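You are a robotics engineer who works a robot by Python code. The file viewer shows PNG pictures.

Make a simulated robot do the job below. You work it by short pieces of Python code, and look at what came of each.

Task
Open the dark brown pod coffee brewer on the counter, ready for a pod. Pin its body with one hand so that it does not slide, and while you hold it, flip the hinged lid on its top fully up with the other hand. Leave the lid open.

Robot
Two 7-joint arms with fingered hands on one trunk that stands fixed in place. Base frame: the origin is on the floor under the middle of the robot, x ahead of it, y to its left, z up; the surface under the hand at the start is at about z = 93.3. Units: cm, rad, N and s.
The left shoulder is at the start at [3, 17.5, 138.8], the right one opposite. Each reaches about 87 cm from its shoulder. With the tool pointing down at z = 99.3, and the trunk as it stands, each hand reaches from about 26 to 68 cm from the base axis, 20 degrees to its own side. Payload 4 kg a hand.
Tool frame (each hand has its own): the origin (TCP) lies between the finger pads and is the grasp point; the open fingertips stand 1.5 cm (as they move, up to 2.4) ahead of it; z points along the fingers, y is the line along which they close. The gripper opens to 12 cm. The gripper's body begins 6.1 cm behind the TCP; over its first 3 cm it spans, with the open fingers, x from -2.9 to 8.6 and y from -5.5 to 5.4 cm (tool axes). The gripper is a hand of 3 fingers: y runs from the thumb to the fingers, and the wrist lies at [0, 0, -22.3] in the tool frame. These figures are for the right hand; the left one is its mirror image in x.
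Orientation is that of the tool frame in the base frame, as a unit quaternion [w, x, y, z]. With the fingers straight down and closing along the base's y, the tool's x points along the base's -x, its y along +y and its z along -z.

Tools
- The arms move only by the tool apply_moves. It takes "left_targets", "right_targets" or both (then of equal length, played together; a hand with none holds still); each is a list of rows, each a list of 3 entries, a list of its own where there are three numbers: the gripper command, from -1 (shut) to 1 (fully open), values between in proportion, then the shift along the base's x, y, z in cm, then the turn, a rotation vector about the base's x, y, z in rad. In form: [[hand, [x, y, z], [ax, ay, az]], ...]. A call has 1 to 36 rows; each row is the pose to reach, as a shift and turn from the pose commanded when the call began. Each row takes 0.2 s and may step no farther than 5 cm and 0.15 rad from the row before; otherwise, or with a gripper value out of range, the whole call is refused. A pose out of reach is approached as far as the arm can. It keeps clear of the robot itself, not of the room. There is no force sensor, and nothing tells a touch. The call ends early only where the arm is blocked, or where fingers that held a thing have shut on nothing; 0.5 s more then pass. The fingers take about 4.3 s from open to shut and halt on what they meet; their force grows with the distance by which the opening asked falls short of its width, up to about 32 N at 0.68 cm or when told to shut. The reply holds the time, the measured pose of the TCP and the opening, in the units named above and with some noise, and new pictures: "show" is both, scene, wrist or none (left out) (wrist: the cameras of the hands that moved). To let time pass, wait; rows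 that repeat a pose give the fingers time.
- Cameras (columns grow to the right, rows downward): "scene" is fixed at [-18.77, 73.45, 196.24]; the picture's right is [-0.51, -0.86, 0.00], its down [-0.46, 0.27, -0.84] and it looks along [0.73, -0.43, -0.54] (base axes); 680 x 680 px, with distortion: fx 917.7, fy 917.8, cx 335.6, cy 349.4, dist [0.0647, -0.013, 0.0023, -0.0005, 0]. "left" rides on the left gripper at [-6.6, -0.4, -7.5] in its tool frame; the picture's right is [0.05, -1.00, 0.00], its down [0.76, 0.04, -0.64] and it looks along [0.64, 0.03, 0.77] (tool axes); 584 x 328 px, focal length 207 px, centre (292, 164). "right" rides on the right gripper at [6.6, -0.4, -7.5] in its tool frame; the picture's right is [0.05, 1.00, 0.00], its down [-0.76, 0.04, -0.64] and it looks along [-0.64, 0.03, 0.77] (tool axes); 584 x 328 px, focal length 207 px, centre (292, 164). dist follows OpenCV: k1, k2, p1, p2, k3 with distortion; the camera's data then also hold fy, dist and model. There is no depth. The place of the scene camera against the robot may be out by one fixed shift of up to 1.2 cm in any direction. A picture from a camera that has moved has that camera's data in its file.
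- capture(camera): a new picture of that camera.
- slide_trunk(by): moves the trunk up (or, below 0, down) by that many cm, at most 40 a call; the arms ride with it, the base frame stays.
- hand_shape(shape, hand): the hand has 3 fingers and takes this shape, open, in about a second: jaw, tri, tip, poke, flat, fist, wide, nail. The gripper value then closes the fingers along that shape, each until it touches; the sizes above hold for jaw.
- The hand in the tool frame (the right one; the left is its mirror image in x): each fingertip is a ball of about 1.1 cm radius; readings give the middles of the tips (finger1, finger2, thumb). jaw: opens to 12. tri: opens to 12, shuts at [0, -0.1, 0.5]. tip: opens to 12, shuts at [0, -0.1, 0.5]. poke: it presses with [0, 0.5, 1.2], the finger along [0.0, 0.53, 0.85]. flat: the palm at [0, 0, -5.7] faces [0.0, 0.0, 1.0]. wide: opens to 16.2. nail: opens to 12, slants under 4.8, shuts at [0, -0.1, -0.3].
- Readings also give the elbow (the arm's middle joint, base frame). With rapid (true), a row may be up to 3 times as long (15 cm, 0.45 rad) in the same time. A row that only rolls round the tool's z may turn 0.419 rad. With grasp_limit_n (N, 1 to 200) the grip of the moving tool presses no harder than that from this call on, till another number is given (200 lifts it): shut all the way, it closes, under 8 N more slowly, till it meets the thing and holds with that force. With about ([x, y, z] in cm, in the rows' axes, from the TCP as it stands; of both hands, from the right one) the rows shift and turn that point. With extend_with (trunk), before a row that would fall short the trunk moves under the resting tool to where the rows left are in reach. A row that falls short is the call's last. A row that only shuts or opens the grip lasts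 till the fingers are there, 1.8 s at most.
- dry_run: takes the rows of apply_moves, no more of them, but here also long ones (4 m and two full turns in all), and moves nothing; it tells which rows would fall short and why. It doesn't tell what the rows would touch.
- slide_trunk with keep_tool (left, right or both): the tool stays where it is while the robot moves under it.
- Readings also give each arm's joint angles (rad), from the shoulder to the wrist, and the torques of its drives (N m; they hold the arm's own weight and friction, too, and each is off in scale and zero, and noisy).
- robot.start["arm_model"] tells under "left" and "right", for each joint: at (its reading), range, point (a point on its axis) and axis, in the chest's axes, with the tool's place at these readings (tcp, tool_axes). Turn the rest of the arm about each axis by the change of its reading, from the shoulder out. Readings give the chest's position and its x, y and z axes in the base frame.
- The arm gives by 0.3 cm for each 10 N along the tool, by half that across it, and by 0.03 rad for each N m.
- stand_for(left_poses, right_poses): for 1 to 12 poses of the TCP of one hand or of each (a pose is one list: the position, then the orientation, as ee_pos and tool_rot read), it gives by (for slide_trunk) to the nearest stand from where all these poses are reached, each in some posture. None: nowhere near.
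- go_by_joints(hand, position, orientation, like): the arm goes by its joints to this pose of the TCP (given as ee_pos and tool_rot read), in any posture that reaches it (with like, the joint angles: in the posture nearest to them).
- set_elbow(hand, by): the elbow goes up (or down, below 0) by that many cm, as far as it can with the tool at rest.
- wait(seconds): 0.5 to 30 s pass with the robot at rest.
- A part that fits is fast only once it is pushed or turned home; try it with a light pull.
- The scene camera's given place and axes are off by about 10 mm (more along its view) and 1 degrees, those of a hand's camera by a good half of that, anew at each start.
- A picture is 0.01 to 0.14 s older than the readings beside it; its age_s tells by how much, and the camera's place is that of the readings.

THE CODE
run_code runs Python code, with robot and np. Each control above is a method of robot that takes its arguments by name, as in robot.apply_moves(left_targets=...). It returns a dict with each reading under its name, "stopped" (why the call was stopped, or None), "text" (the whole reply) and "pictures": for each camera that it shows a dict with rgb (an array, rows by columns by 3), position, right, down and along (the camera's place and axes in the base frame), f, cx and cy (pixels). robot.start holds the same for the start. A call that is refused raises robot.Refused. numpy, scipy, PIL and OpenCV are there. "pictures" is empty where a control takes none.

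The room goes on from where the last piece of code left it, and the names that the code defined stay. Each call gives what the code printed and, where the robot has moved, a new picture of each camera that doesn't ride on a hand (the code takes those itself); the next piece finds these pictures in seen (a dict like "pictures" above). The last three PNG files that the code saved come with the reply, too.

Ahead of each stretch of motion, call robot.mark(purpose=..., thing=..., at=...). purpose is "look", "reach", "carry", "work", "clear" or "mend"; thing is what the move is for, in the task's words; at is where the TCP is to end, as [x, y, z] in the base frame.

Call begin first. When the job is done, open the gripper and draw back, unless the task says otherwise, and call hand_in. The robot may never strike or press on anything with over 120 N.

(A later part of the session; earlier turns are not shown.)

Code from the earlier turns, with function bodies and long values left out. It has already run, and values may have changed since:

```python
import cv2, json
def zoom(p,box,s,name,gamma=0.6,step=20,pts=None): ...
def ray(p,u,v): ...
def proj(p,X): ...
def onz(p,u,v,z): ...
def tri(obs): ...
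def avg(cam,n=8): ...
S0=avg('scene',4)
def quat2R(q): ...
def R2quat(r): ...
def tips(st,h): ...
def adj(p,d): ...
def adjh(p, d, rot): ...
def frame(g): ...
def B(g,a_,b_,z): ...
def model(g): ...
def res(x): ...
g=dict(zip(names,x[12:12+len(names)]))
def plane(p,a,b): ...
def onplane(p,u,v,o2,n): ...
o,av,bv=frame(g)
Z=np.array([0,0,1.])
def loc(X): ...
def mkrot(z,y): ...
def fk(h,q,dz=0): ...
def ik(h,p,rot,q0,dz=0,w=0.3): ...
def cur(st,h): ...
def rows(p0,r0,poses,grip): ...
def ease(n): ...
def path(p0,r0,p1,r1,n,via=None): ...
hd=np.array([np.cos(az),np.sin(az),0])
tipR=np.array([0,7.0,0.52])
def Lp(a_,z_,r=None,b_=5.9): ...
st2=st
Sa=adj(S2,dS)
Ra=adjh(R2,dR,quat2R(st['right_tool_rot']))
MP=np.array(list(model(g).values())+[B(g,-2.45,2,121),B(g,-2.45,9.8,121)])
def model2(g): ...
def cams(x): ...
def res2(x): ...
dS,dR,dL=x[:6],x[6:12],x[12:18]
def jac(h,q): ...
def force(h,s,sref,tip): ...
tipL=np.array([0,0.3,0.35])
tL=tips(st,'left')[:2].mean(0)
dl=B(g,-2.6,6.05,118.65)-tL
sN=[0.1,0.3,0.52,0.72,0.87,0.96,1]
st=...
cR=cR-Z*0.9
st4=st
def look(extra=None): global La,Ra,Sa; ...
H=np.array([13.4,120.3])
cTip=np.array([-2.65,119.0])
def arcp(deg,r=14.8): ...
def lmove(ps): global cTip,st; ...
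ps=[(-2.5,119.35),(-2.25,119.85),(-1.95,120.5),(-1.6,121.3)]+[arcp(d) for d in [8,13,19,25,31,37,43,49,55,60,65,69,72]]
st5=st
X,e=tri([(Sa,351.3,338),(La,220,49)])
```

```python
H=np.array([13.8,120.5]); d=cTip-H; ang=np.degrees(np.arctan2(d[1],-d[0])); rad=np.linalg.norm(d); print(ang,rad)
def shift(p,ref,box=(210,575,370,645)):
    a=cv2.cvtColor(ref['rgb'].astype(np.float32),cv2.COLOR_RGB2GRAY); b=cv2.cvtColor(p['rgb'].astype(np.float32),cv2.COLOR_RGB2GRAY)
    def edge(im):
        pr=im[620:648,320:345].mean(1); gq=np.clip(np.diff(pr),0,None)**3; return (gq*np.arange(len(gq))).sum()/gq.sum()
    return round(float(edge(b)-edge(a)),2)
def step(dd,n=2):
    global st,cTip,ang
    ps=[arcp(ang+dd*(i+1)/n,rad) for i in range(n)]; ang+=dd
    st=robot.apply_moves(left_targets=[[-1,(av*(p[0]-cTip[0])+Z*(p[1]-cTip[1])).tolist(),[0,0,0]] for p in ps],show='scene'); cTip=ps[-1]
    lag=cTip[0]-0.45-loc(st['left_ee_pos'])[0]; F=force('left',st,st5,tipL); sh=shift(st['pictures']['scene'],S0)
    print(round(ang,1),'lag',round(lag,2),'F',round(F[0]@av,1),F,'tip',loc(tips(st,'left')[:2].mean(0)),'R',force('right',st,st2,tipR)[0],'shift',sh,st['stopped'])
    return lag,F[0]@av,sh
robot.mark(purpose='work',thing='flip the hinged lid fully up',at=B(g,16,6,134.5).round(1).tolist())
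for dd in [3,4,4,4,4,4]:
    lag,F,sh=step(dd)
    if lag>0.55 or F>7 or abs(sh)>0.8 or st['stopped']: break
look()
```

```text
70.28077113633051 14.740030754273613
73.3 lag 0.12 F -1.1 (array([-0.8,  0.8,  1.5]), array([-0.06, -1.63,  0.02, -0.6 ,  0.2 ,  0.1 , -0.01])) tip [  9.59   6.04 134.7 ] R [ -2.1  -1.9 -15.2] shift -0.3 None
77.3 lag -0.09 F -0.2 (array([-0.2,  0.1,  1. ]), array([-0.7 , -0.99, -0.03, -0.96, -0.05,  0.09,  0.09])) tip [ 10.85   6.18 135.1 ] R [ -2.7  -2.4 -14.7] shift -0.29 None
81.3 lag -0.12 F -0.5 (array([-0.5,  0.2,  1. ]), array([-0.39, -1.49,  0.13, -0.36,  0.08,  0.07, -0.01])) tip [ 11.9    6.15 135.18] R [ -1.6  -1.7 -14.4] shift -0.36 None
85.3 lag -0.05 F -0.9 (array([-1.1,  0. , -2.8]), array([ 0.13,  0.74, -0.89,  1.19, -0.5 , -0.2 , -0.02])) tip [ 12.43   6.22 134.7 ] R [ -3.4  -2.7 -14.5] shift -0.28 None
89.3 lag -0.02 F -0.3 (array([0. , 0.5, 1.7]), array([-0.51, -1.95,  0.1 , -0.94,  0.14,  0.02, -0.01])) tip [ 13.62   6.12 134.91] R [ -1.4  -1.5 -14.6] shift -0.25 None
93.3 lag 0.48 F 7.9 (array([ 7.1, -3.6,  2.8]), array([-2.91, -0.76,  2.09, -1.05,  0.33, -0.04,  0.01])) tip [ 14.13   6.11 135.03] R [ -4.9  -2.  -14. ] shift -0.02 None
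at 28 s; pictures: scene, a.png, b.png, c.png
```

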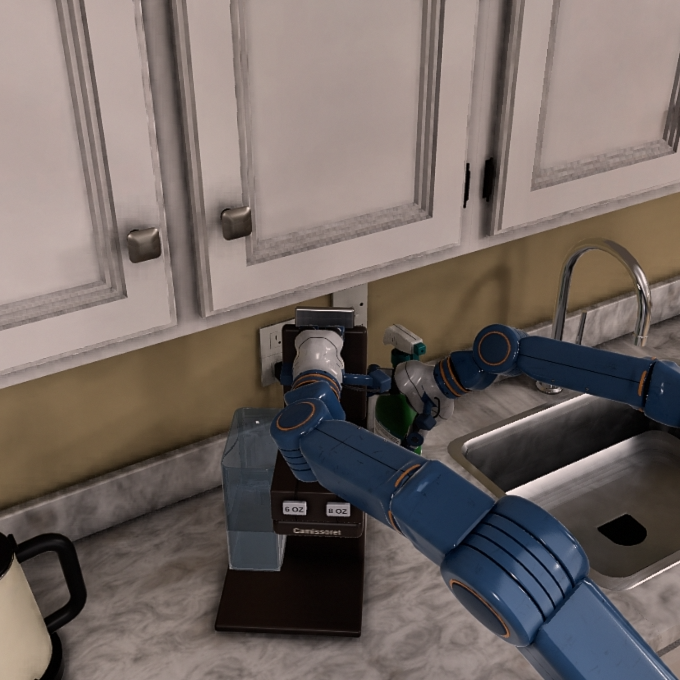

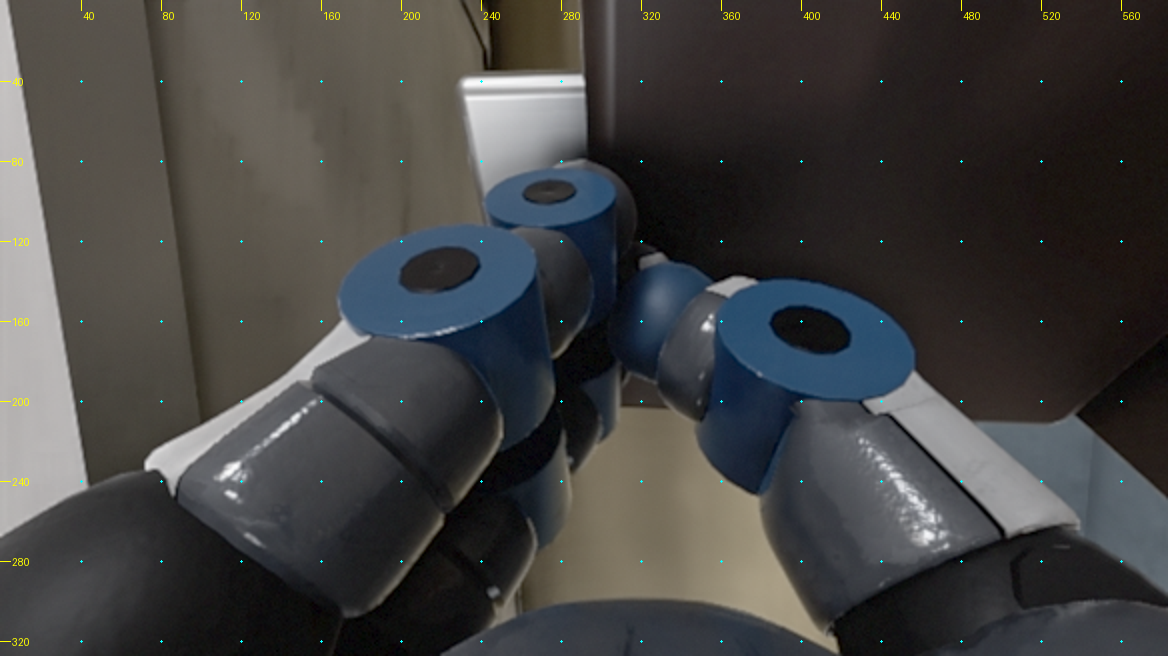

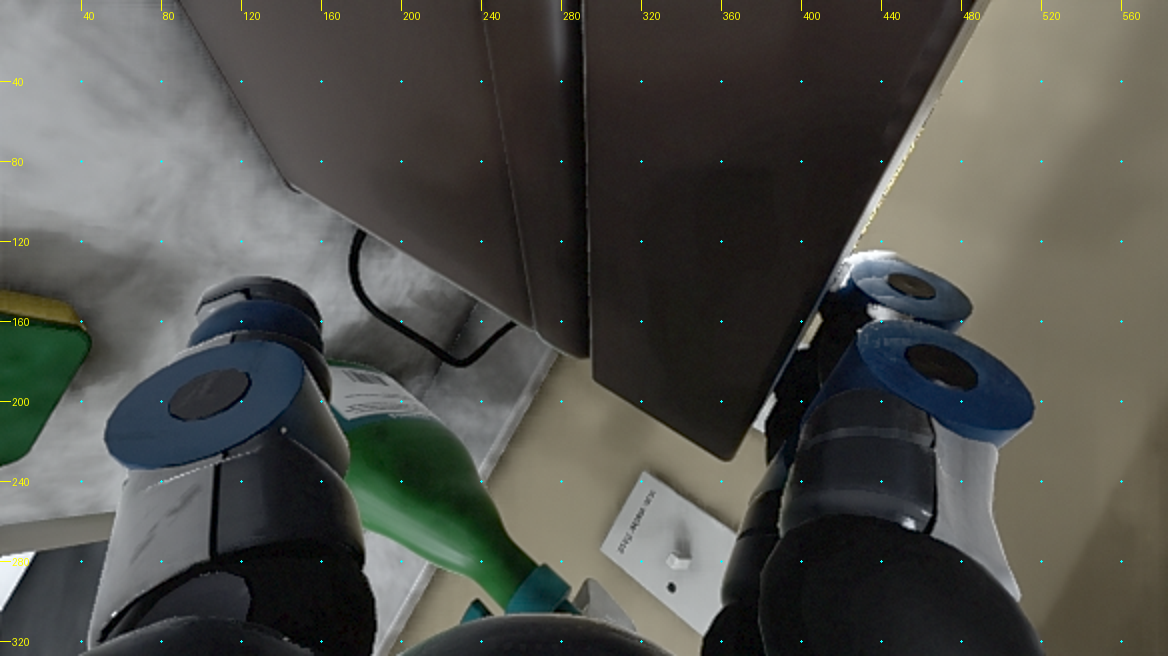

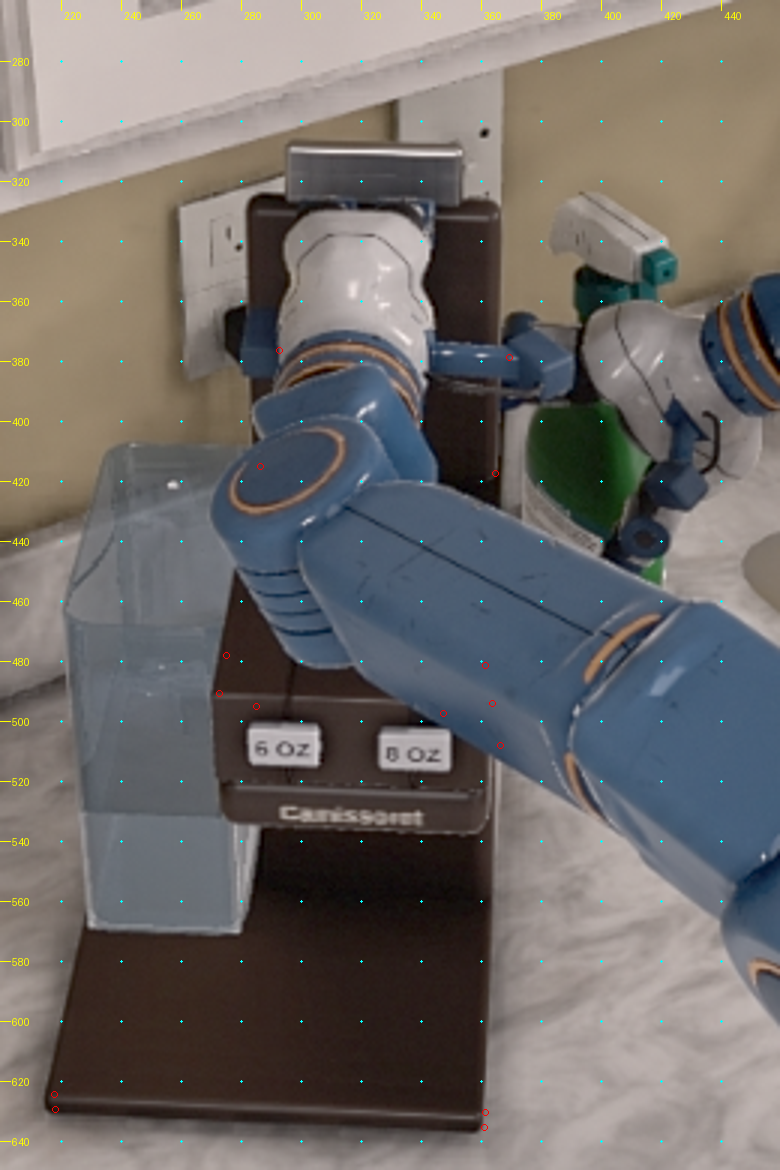

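```python
X,e=tri([(Sa,353.7,310.5),(La,229.5,42)]); print('tab tip',loc(X),e); d=loc(X)[[0,2]]-H; print(np.degrees(np.arctan2(d[1],-d[0]))-1.4)
p1=loc(onplane(La,312,202.5,o+bv*11.7,bv));p2=loc(onplane(La,525,210,o+bv*11.7,bv)); print(p1,p2,np.degrees(np.arctan2(p1[2]-p2[2],p2[0]-p1[0])))
def flow(p,ref,pts):
    a=cv2.cvtColor(ref['rgb'].astype(np.uint8),cv2.COLOR_RGB2GRAY); b=cv2.cvtColor(p['rgb'].astype(np.uint8),cv2.COLOR_RGB2GRAY)
    q=np.array(pts,np.float32).reshape(-1,1,2); return (cv2.calcOpticalFlowPyrLK(a,b,q,None,winSize=(15,15),maxLevel=1)[0]-q)[:,0].round(2).tolist()
FP=[(294,509),(316,532),(216,628),(359,635),(229,570),(463,535),(236,222)]
print(flow(Sa,S0,FP)); print(st['text']); S6=Sa
```

```text
tab tip [ 16.12   2.18 137.26] [0.07, 0.07]
96.48107512465248
[ 15.38  11.7  133.78] [ 14.24  11.7  120.82] 95.02696781606501
[[0.1599999964237213, -1.3300000429153442], [0.14000000059604645, -0.800000011920929], [-0.14000000059604645, -0.14000000059604645], [0.3400000035762787, -0.09000000357627869], [0.009999999776482582, -0.3499999940395355], [30.479999542236328, 63.90999984741211], [213.0800018310547, 105.08000183105469]]
time: 23.8
left_ee_pos: [70.72, 21.23, 134.75]
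left_tool_rot: [0.625, 0.626, 0.33, 0.33]
left_gripper_width: 0.01
left_shape: jaw
left_fingertips: [[-1.89, 0.42, 0.48], [1.81, 0.14, 0.36], [0.01, -0.46, 0.14]]
left_joint angles: [0.243, 0.522, 0.108, 1.29, 1.491, 0.693, -1.998]
left_joint torques: [-6.49, -12.24, 5.94, -6.27, 1.0, 0.28, -0.05]
left_elbow: [22.3, 30.83, 139.95]
right_ee_pos: [74.07, 9.77, 115.42]
right_tool_rot: [0.159, 0.327, 0.839, 0.405]
right_gripper_width: 11.94
right_shape: jaw
right_fingertips: [[1.45, 7.12, 0.44], [-1.65, 7.09, 0.48], [0.06, -7.17, 0.31]]
right_joint angles: [-0.246, 1.114, 0.147, 0.705, 0.077, 0.675, -0.714]
right_joint torques: [-3.32, -8.88, -0.14, 0.52, -0.96, 2.33, -0.03]
right_elbow: [33.37, -14.11, 129.16]
left joints allow a turn about the tool's z of: [1.047, -4.887]
trunk travel left (down, up): [-21.9, 32.1]
chest position: [-0.26, 0.07, 115.82]
chest axes: [[1.0, 0.0, 0.0018], [0.0, 1.0, -0.0009], [-0.0018, 0.0009, 1.0]]
at 28 s; pictures: none, as the robot has not moved
```

```python
dl=-av*25-Z*2
robot.mark(purpose='clear',thing='hinged lid',at=(np.array(st['left_ee_pos'])+dl).round(1).tolist())
st=robot.apply_moves(left_targets=[[-1 if s<0.2 else 1,(dl*s).tolist(),[0,0,0]] for s in [0.02,0.06,0.13,0.22,0.32,0.42,0.52,0.62,0.72,0.81,0.89,0.95,0.98,1]])
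print(st['text']); print(force('right',st,st2,tipR)); look(np.array([B(g,16.12,2.18,137.26)]))
print(flow(Sa,S0,FP[:5]),flow(Sa,S6,[(353,310),(296,309),(283,327)]))
```

```text
time: 31.4
left_ee_pos: [50.56, 34.99, 132.67]
left_tool_rot: [0.626, 0.626, 0.329, 0.33]
left_gripper_width: 11.96
left_shape: jaw
left_fingertips: [[-1.5, 6.76, 0.73], [1.53, 6.66, 0.74], [0.05, -7.2, 0.29]]
left_joint angles: [0.613, 0.096, -0.044, 1.808, 1.492, 1.189, -2.147]
left_joint torques: [-2.19, -9.74, 2.9, -5.74, 0.91, 0.55, 0.02]
left_elbow: [8.57, 32.48, 145.07]
right_ee_pos: [73.93, 9.79, 115.32]
right_tool_rot: [0.159, 0.322, 0.84, 0.407]
right_gripper_width: 11.9
right_shape: jaw
right_fingertips: [[1.48, 7.08, 0.47], [-1.65, 7.09, 0.48], [0.06, -7.17, 0.31]]
right_joint angles: [-0.244, 1.11, 0.152, 0.716, 0.077, 0.67, -0.726]
right_joint torques: [-1.0, -9.32, -1.06, -0.35, -1.15, 1.53, 0.12]
right_elbow: [33.5, -14.11, 129.38]
left joints allow a turn about the tool's z of: [0.698, -5.061]
trunk travel left (down, up): [-21.9, 32.1]
chest position: [-0.05, 0.14, 115.7]
chest axes: [[1.0, 0.0, 0.0011], [0.0, 1.0, -0.0003], [-0.0011, 0.0003, 1.0]]
(array([ -0.2,  -2.9, -14.2]), array([ 5.55, 10.6 , -3.85,  5.41, -1.62,  2.29,  0.09]))
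[[15.489999771118164, 5.389999866485596], [-67.12000274658203, 23.200000762939453], [-1.5399999618530273, 0.18000000715255737], [75.48999786376953, 24.84000015258789], [-0.6800000071525574, -0.07000000029802322]] [[-0.18000000715255737, 1.5099999904632568], [-1.6200000047683716, 1.2000000476837158], [-0.49000000953674316, 0.6899999976158142]]
at 31 s; pictures: scene, a.png, b.png, c.png
```

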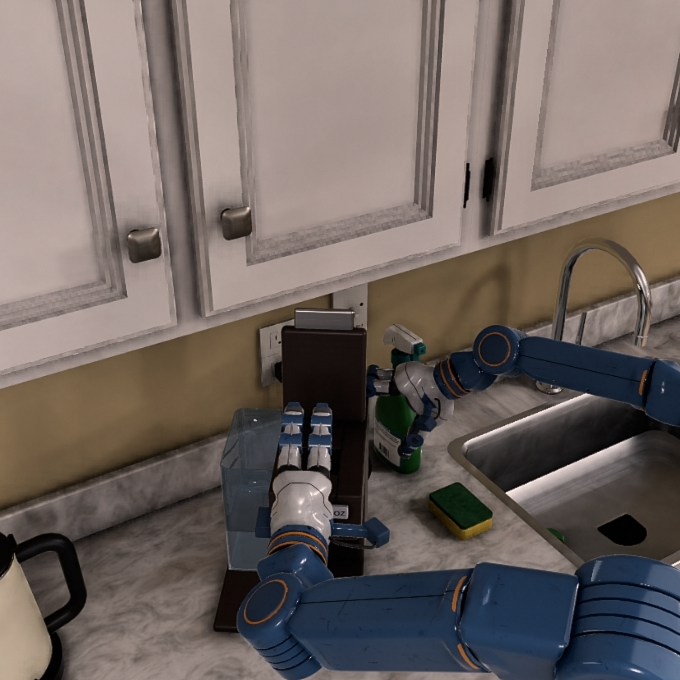

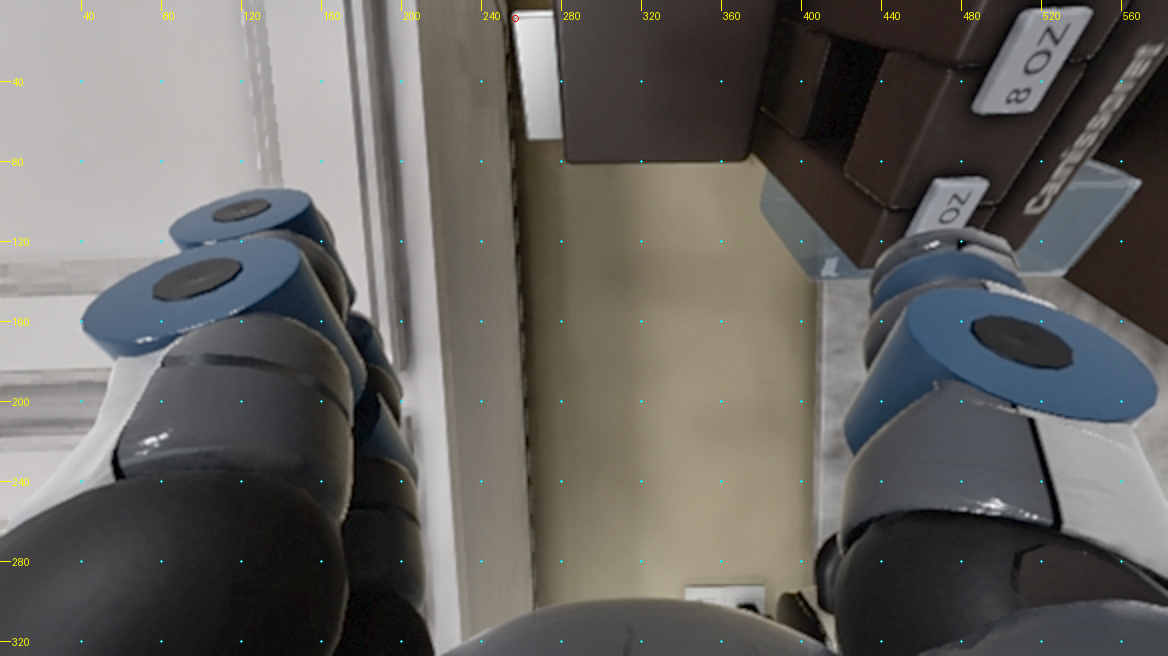

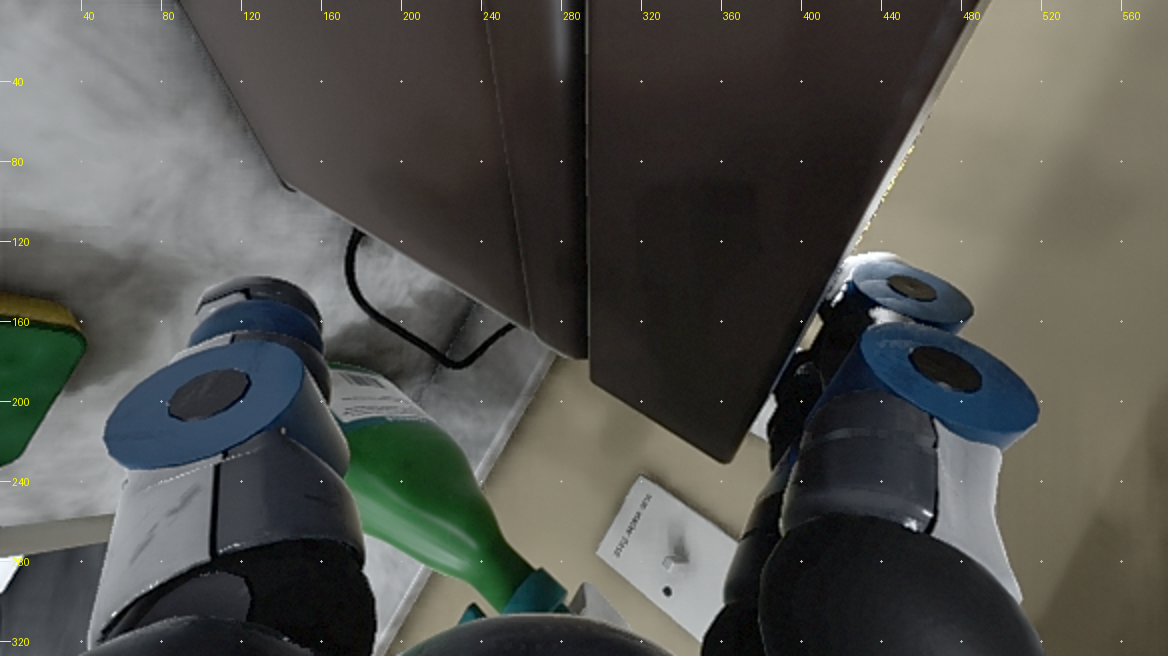

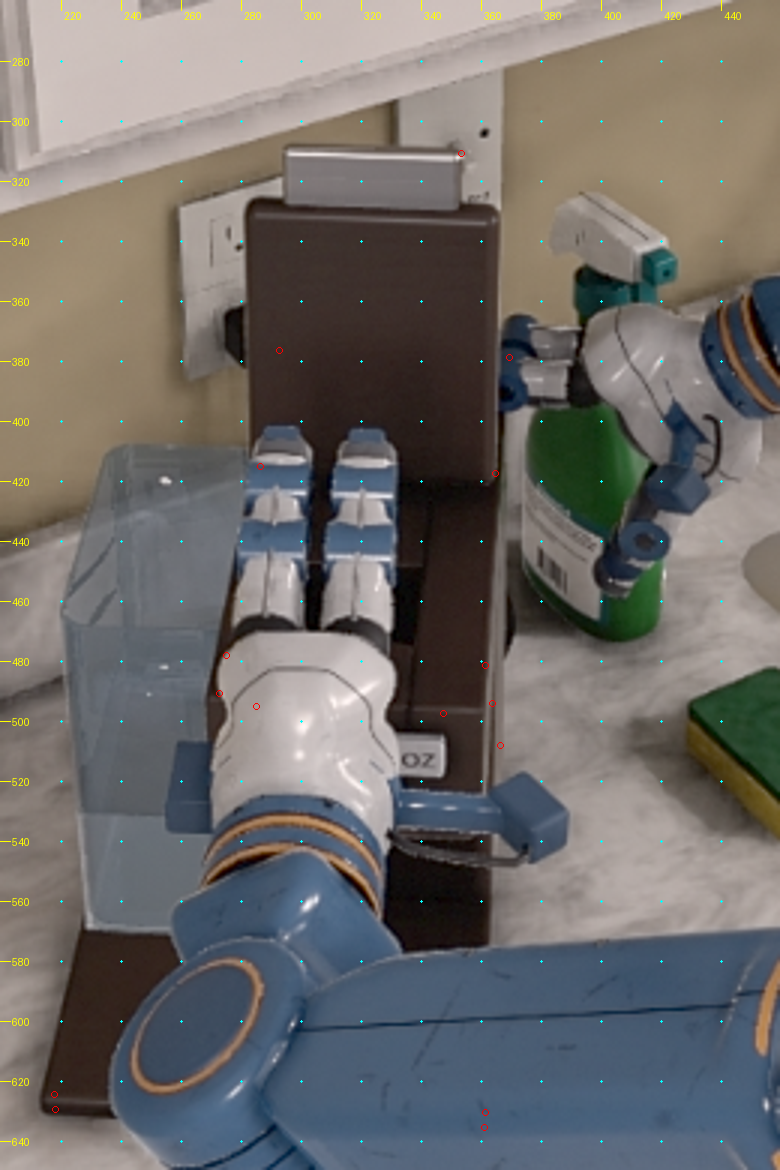

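```python
ds=[(0,0.6),(0,1.5),(0.5,2.5),(2,3.2),(4.5,3.5),(7.5,3.5),(10.5,3.5),(13.5,3.5),(16,3.5),(17.5,3.5),(18,3.5)]
robot.mark(purpose='clear',thing='body of the brewer',at=(cR-hd*18+Z*3.5).round(1).tolist())
st=robot.apply_moves(right_targets=[[1,(-hd*a_+Z*z_).tolist(),[0,0,0]] for a_,z_ in ds])
print(st['text']); S7=Sa; look(np.array([B(g,16.12,2.18,137.26)]))
print(flow(Sa,S0,[(216,628),(229,570),(463,535),(421,348)]),flow(Sa,S7,[(353,310),(296,309),(283,327)]))
p1=loc(onplane(La,286,80.5,o+bv*11.8,bv));p2=loc(onplane(La,369,80,o+bv*11.8,bv)); print(p1,p2,np.degrees(np.arctan2(p1[2]-p2[2],p2[0]-p1[0])))
```

```text
time: 34.1
left_ee_pos: [50.71, 34.93, 132.51]
left_tool_rot: [0.625, 0.626, 0.33, 0.329]
left_gripper_width: 11.95
left_shape: jaw
left_fingertips: [[-1.5, 6.76, 0.73], [1.53, 6.66, 0.74], [0.05, -7.2, 0.29]]
left_joint angles: [0.613, 0.094, -0.044, 1.81, 1.491, 1.19, -2.145]
left_joint torques: [-2.12, -10.48, 2.7, -5.37, 0.95, 0.53, -0.03]
left_elbow: [8.57, 32.48, 145.07]
right_ee_pos: [62.0, -3.88, 117.76]
right_tool_rot: [0.152, 0.326, 0.845, 0.396]
right_gripper_width: 11.95
right_shape: jaw
right_fingertips: [[1.47, 6.99, 0.5], [-1.45, 7.03, 0.54], [0.06, -7.17, 0.31]]
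right_joint angles: [0.089, 0.536, 0.325, 1.578, 0.178, 0.456, -0.935]
right_joint torques: [-5.51, -13.95, 4.38, -5.63, 0.32, -0.4, 0.1]
right_elbow: [22.75, -27.28, 140.93]
right joints allow a turn about the tool's z of: [4.538, -2.967]
trunk travel left (down, up): [-21.9, 32.1]
chest position: [-0.06, 0.01, 115.83]
chest axes: [[1.0, 0.0, -0.0004], [0.0, 1.0, 0.0], [0.0004, 0.0, 1.0]]
[[-1.75, 0.07999999821186066], [-0.7099999785423279, -0.20999999344348907], [0.12999999523162842, 0.009999999776482582], [92.5, 16.850000381469727]] [[0.009999999776482582, -0.009999999776482582], [-0.05999999865889549, -0.05999999865889549], [0.10999999940395355, -0.05000000074505806]]
[ 16.66  11.8  133.94] [ 15.09  11.8  121.01] 96.92313699749643
at 34 s; pictures: scene, a.png, b.png, c.png
```

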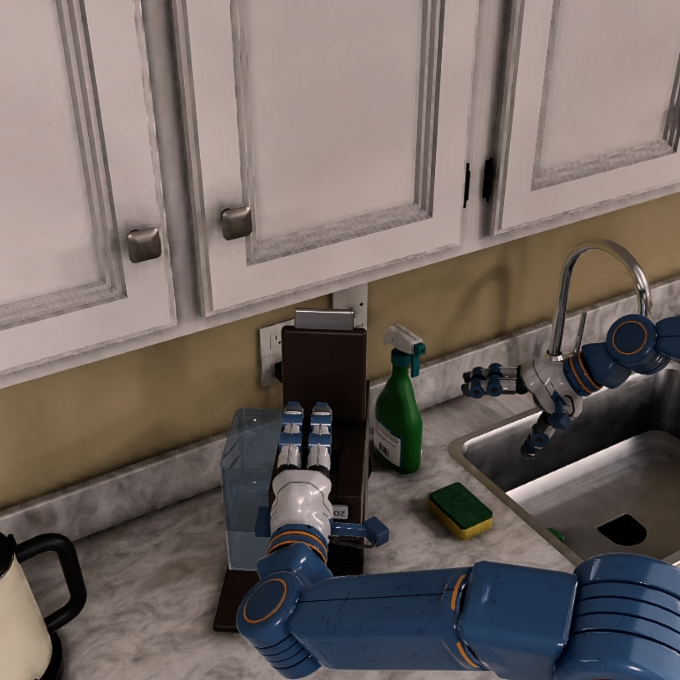

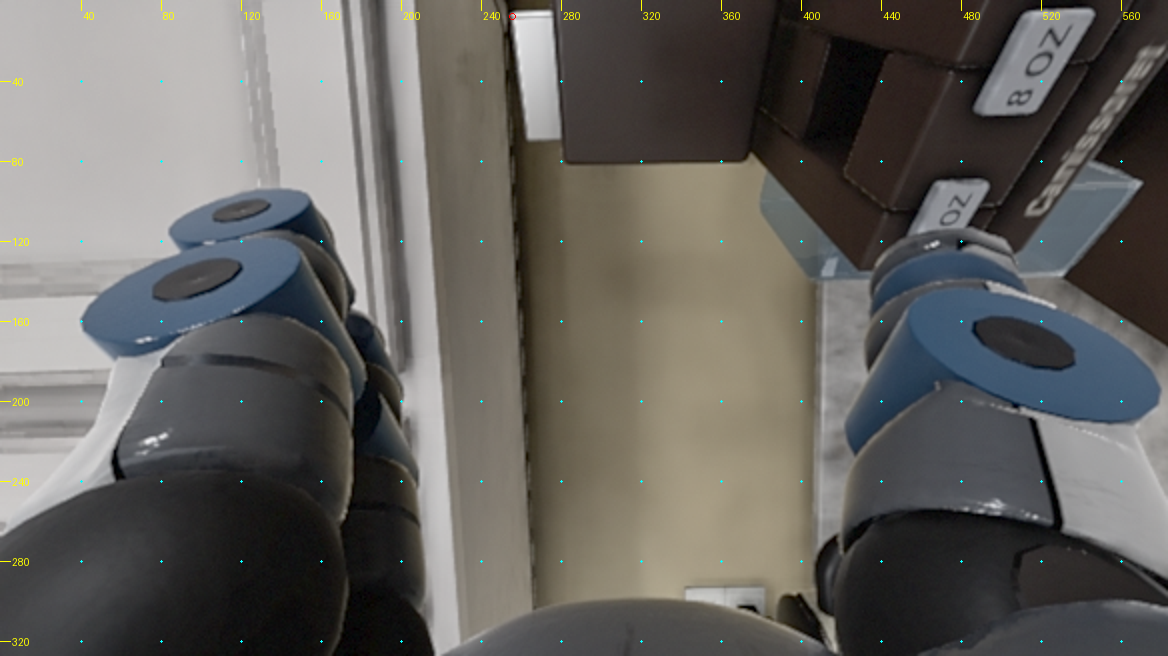

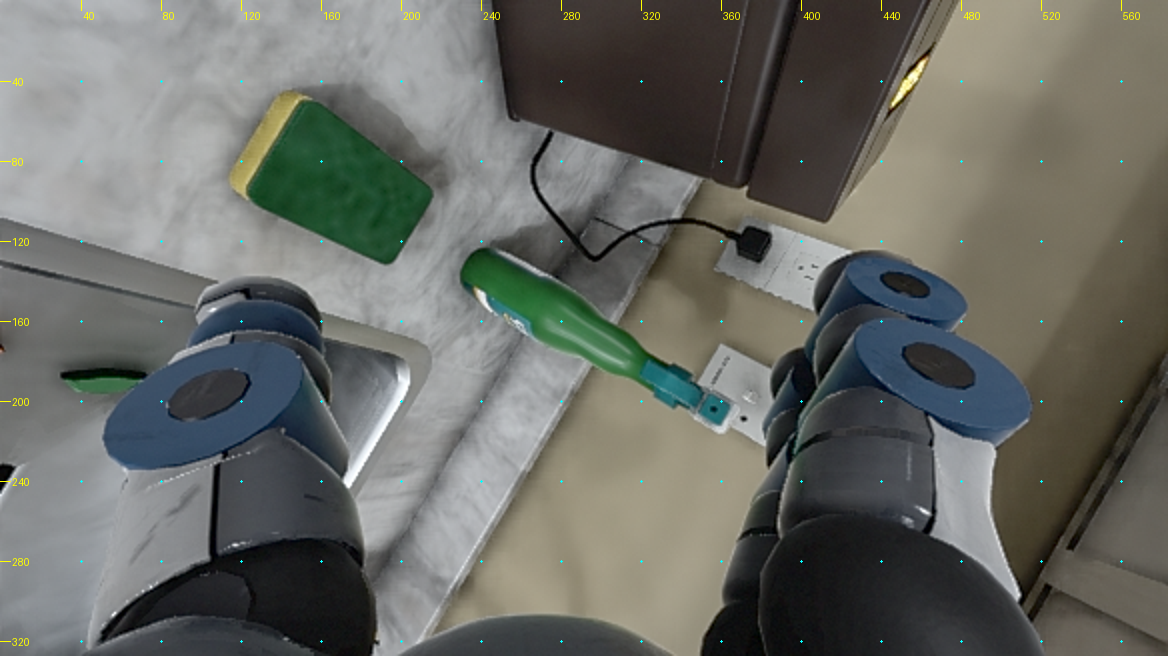

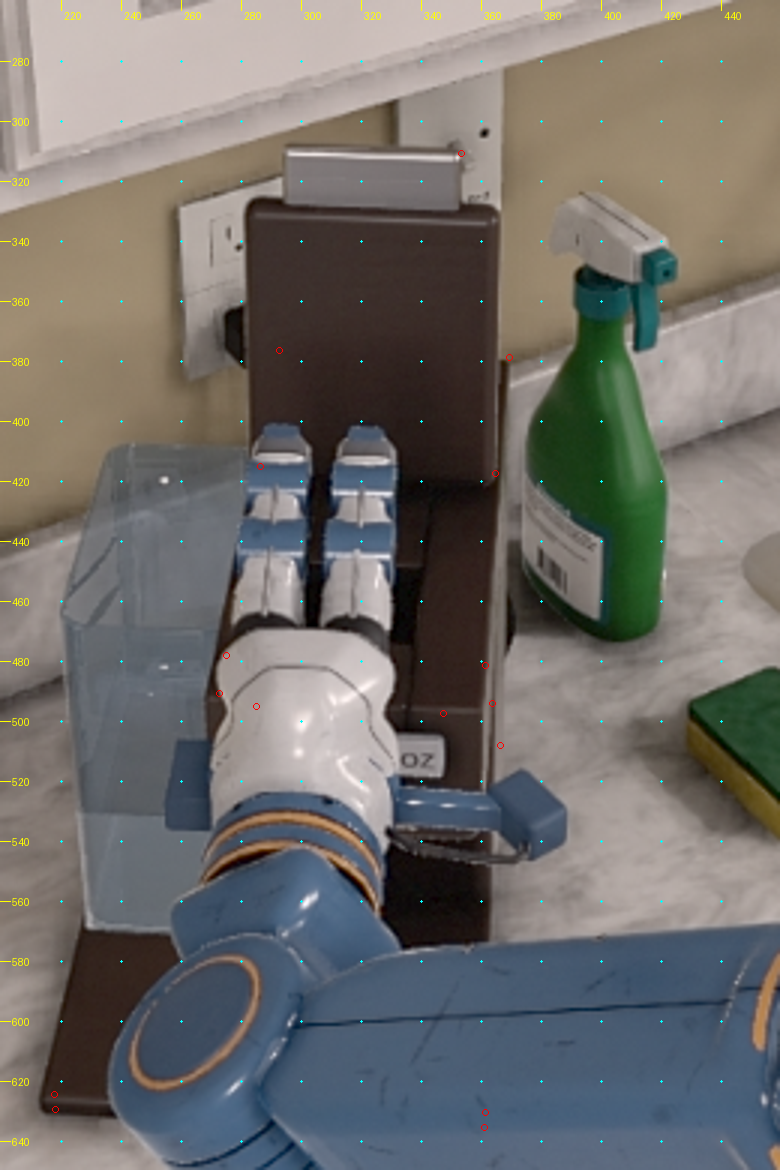

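Request:
hand_in()

```text
Handed in.
```

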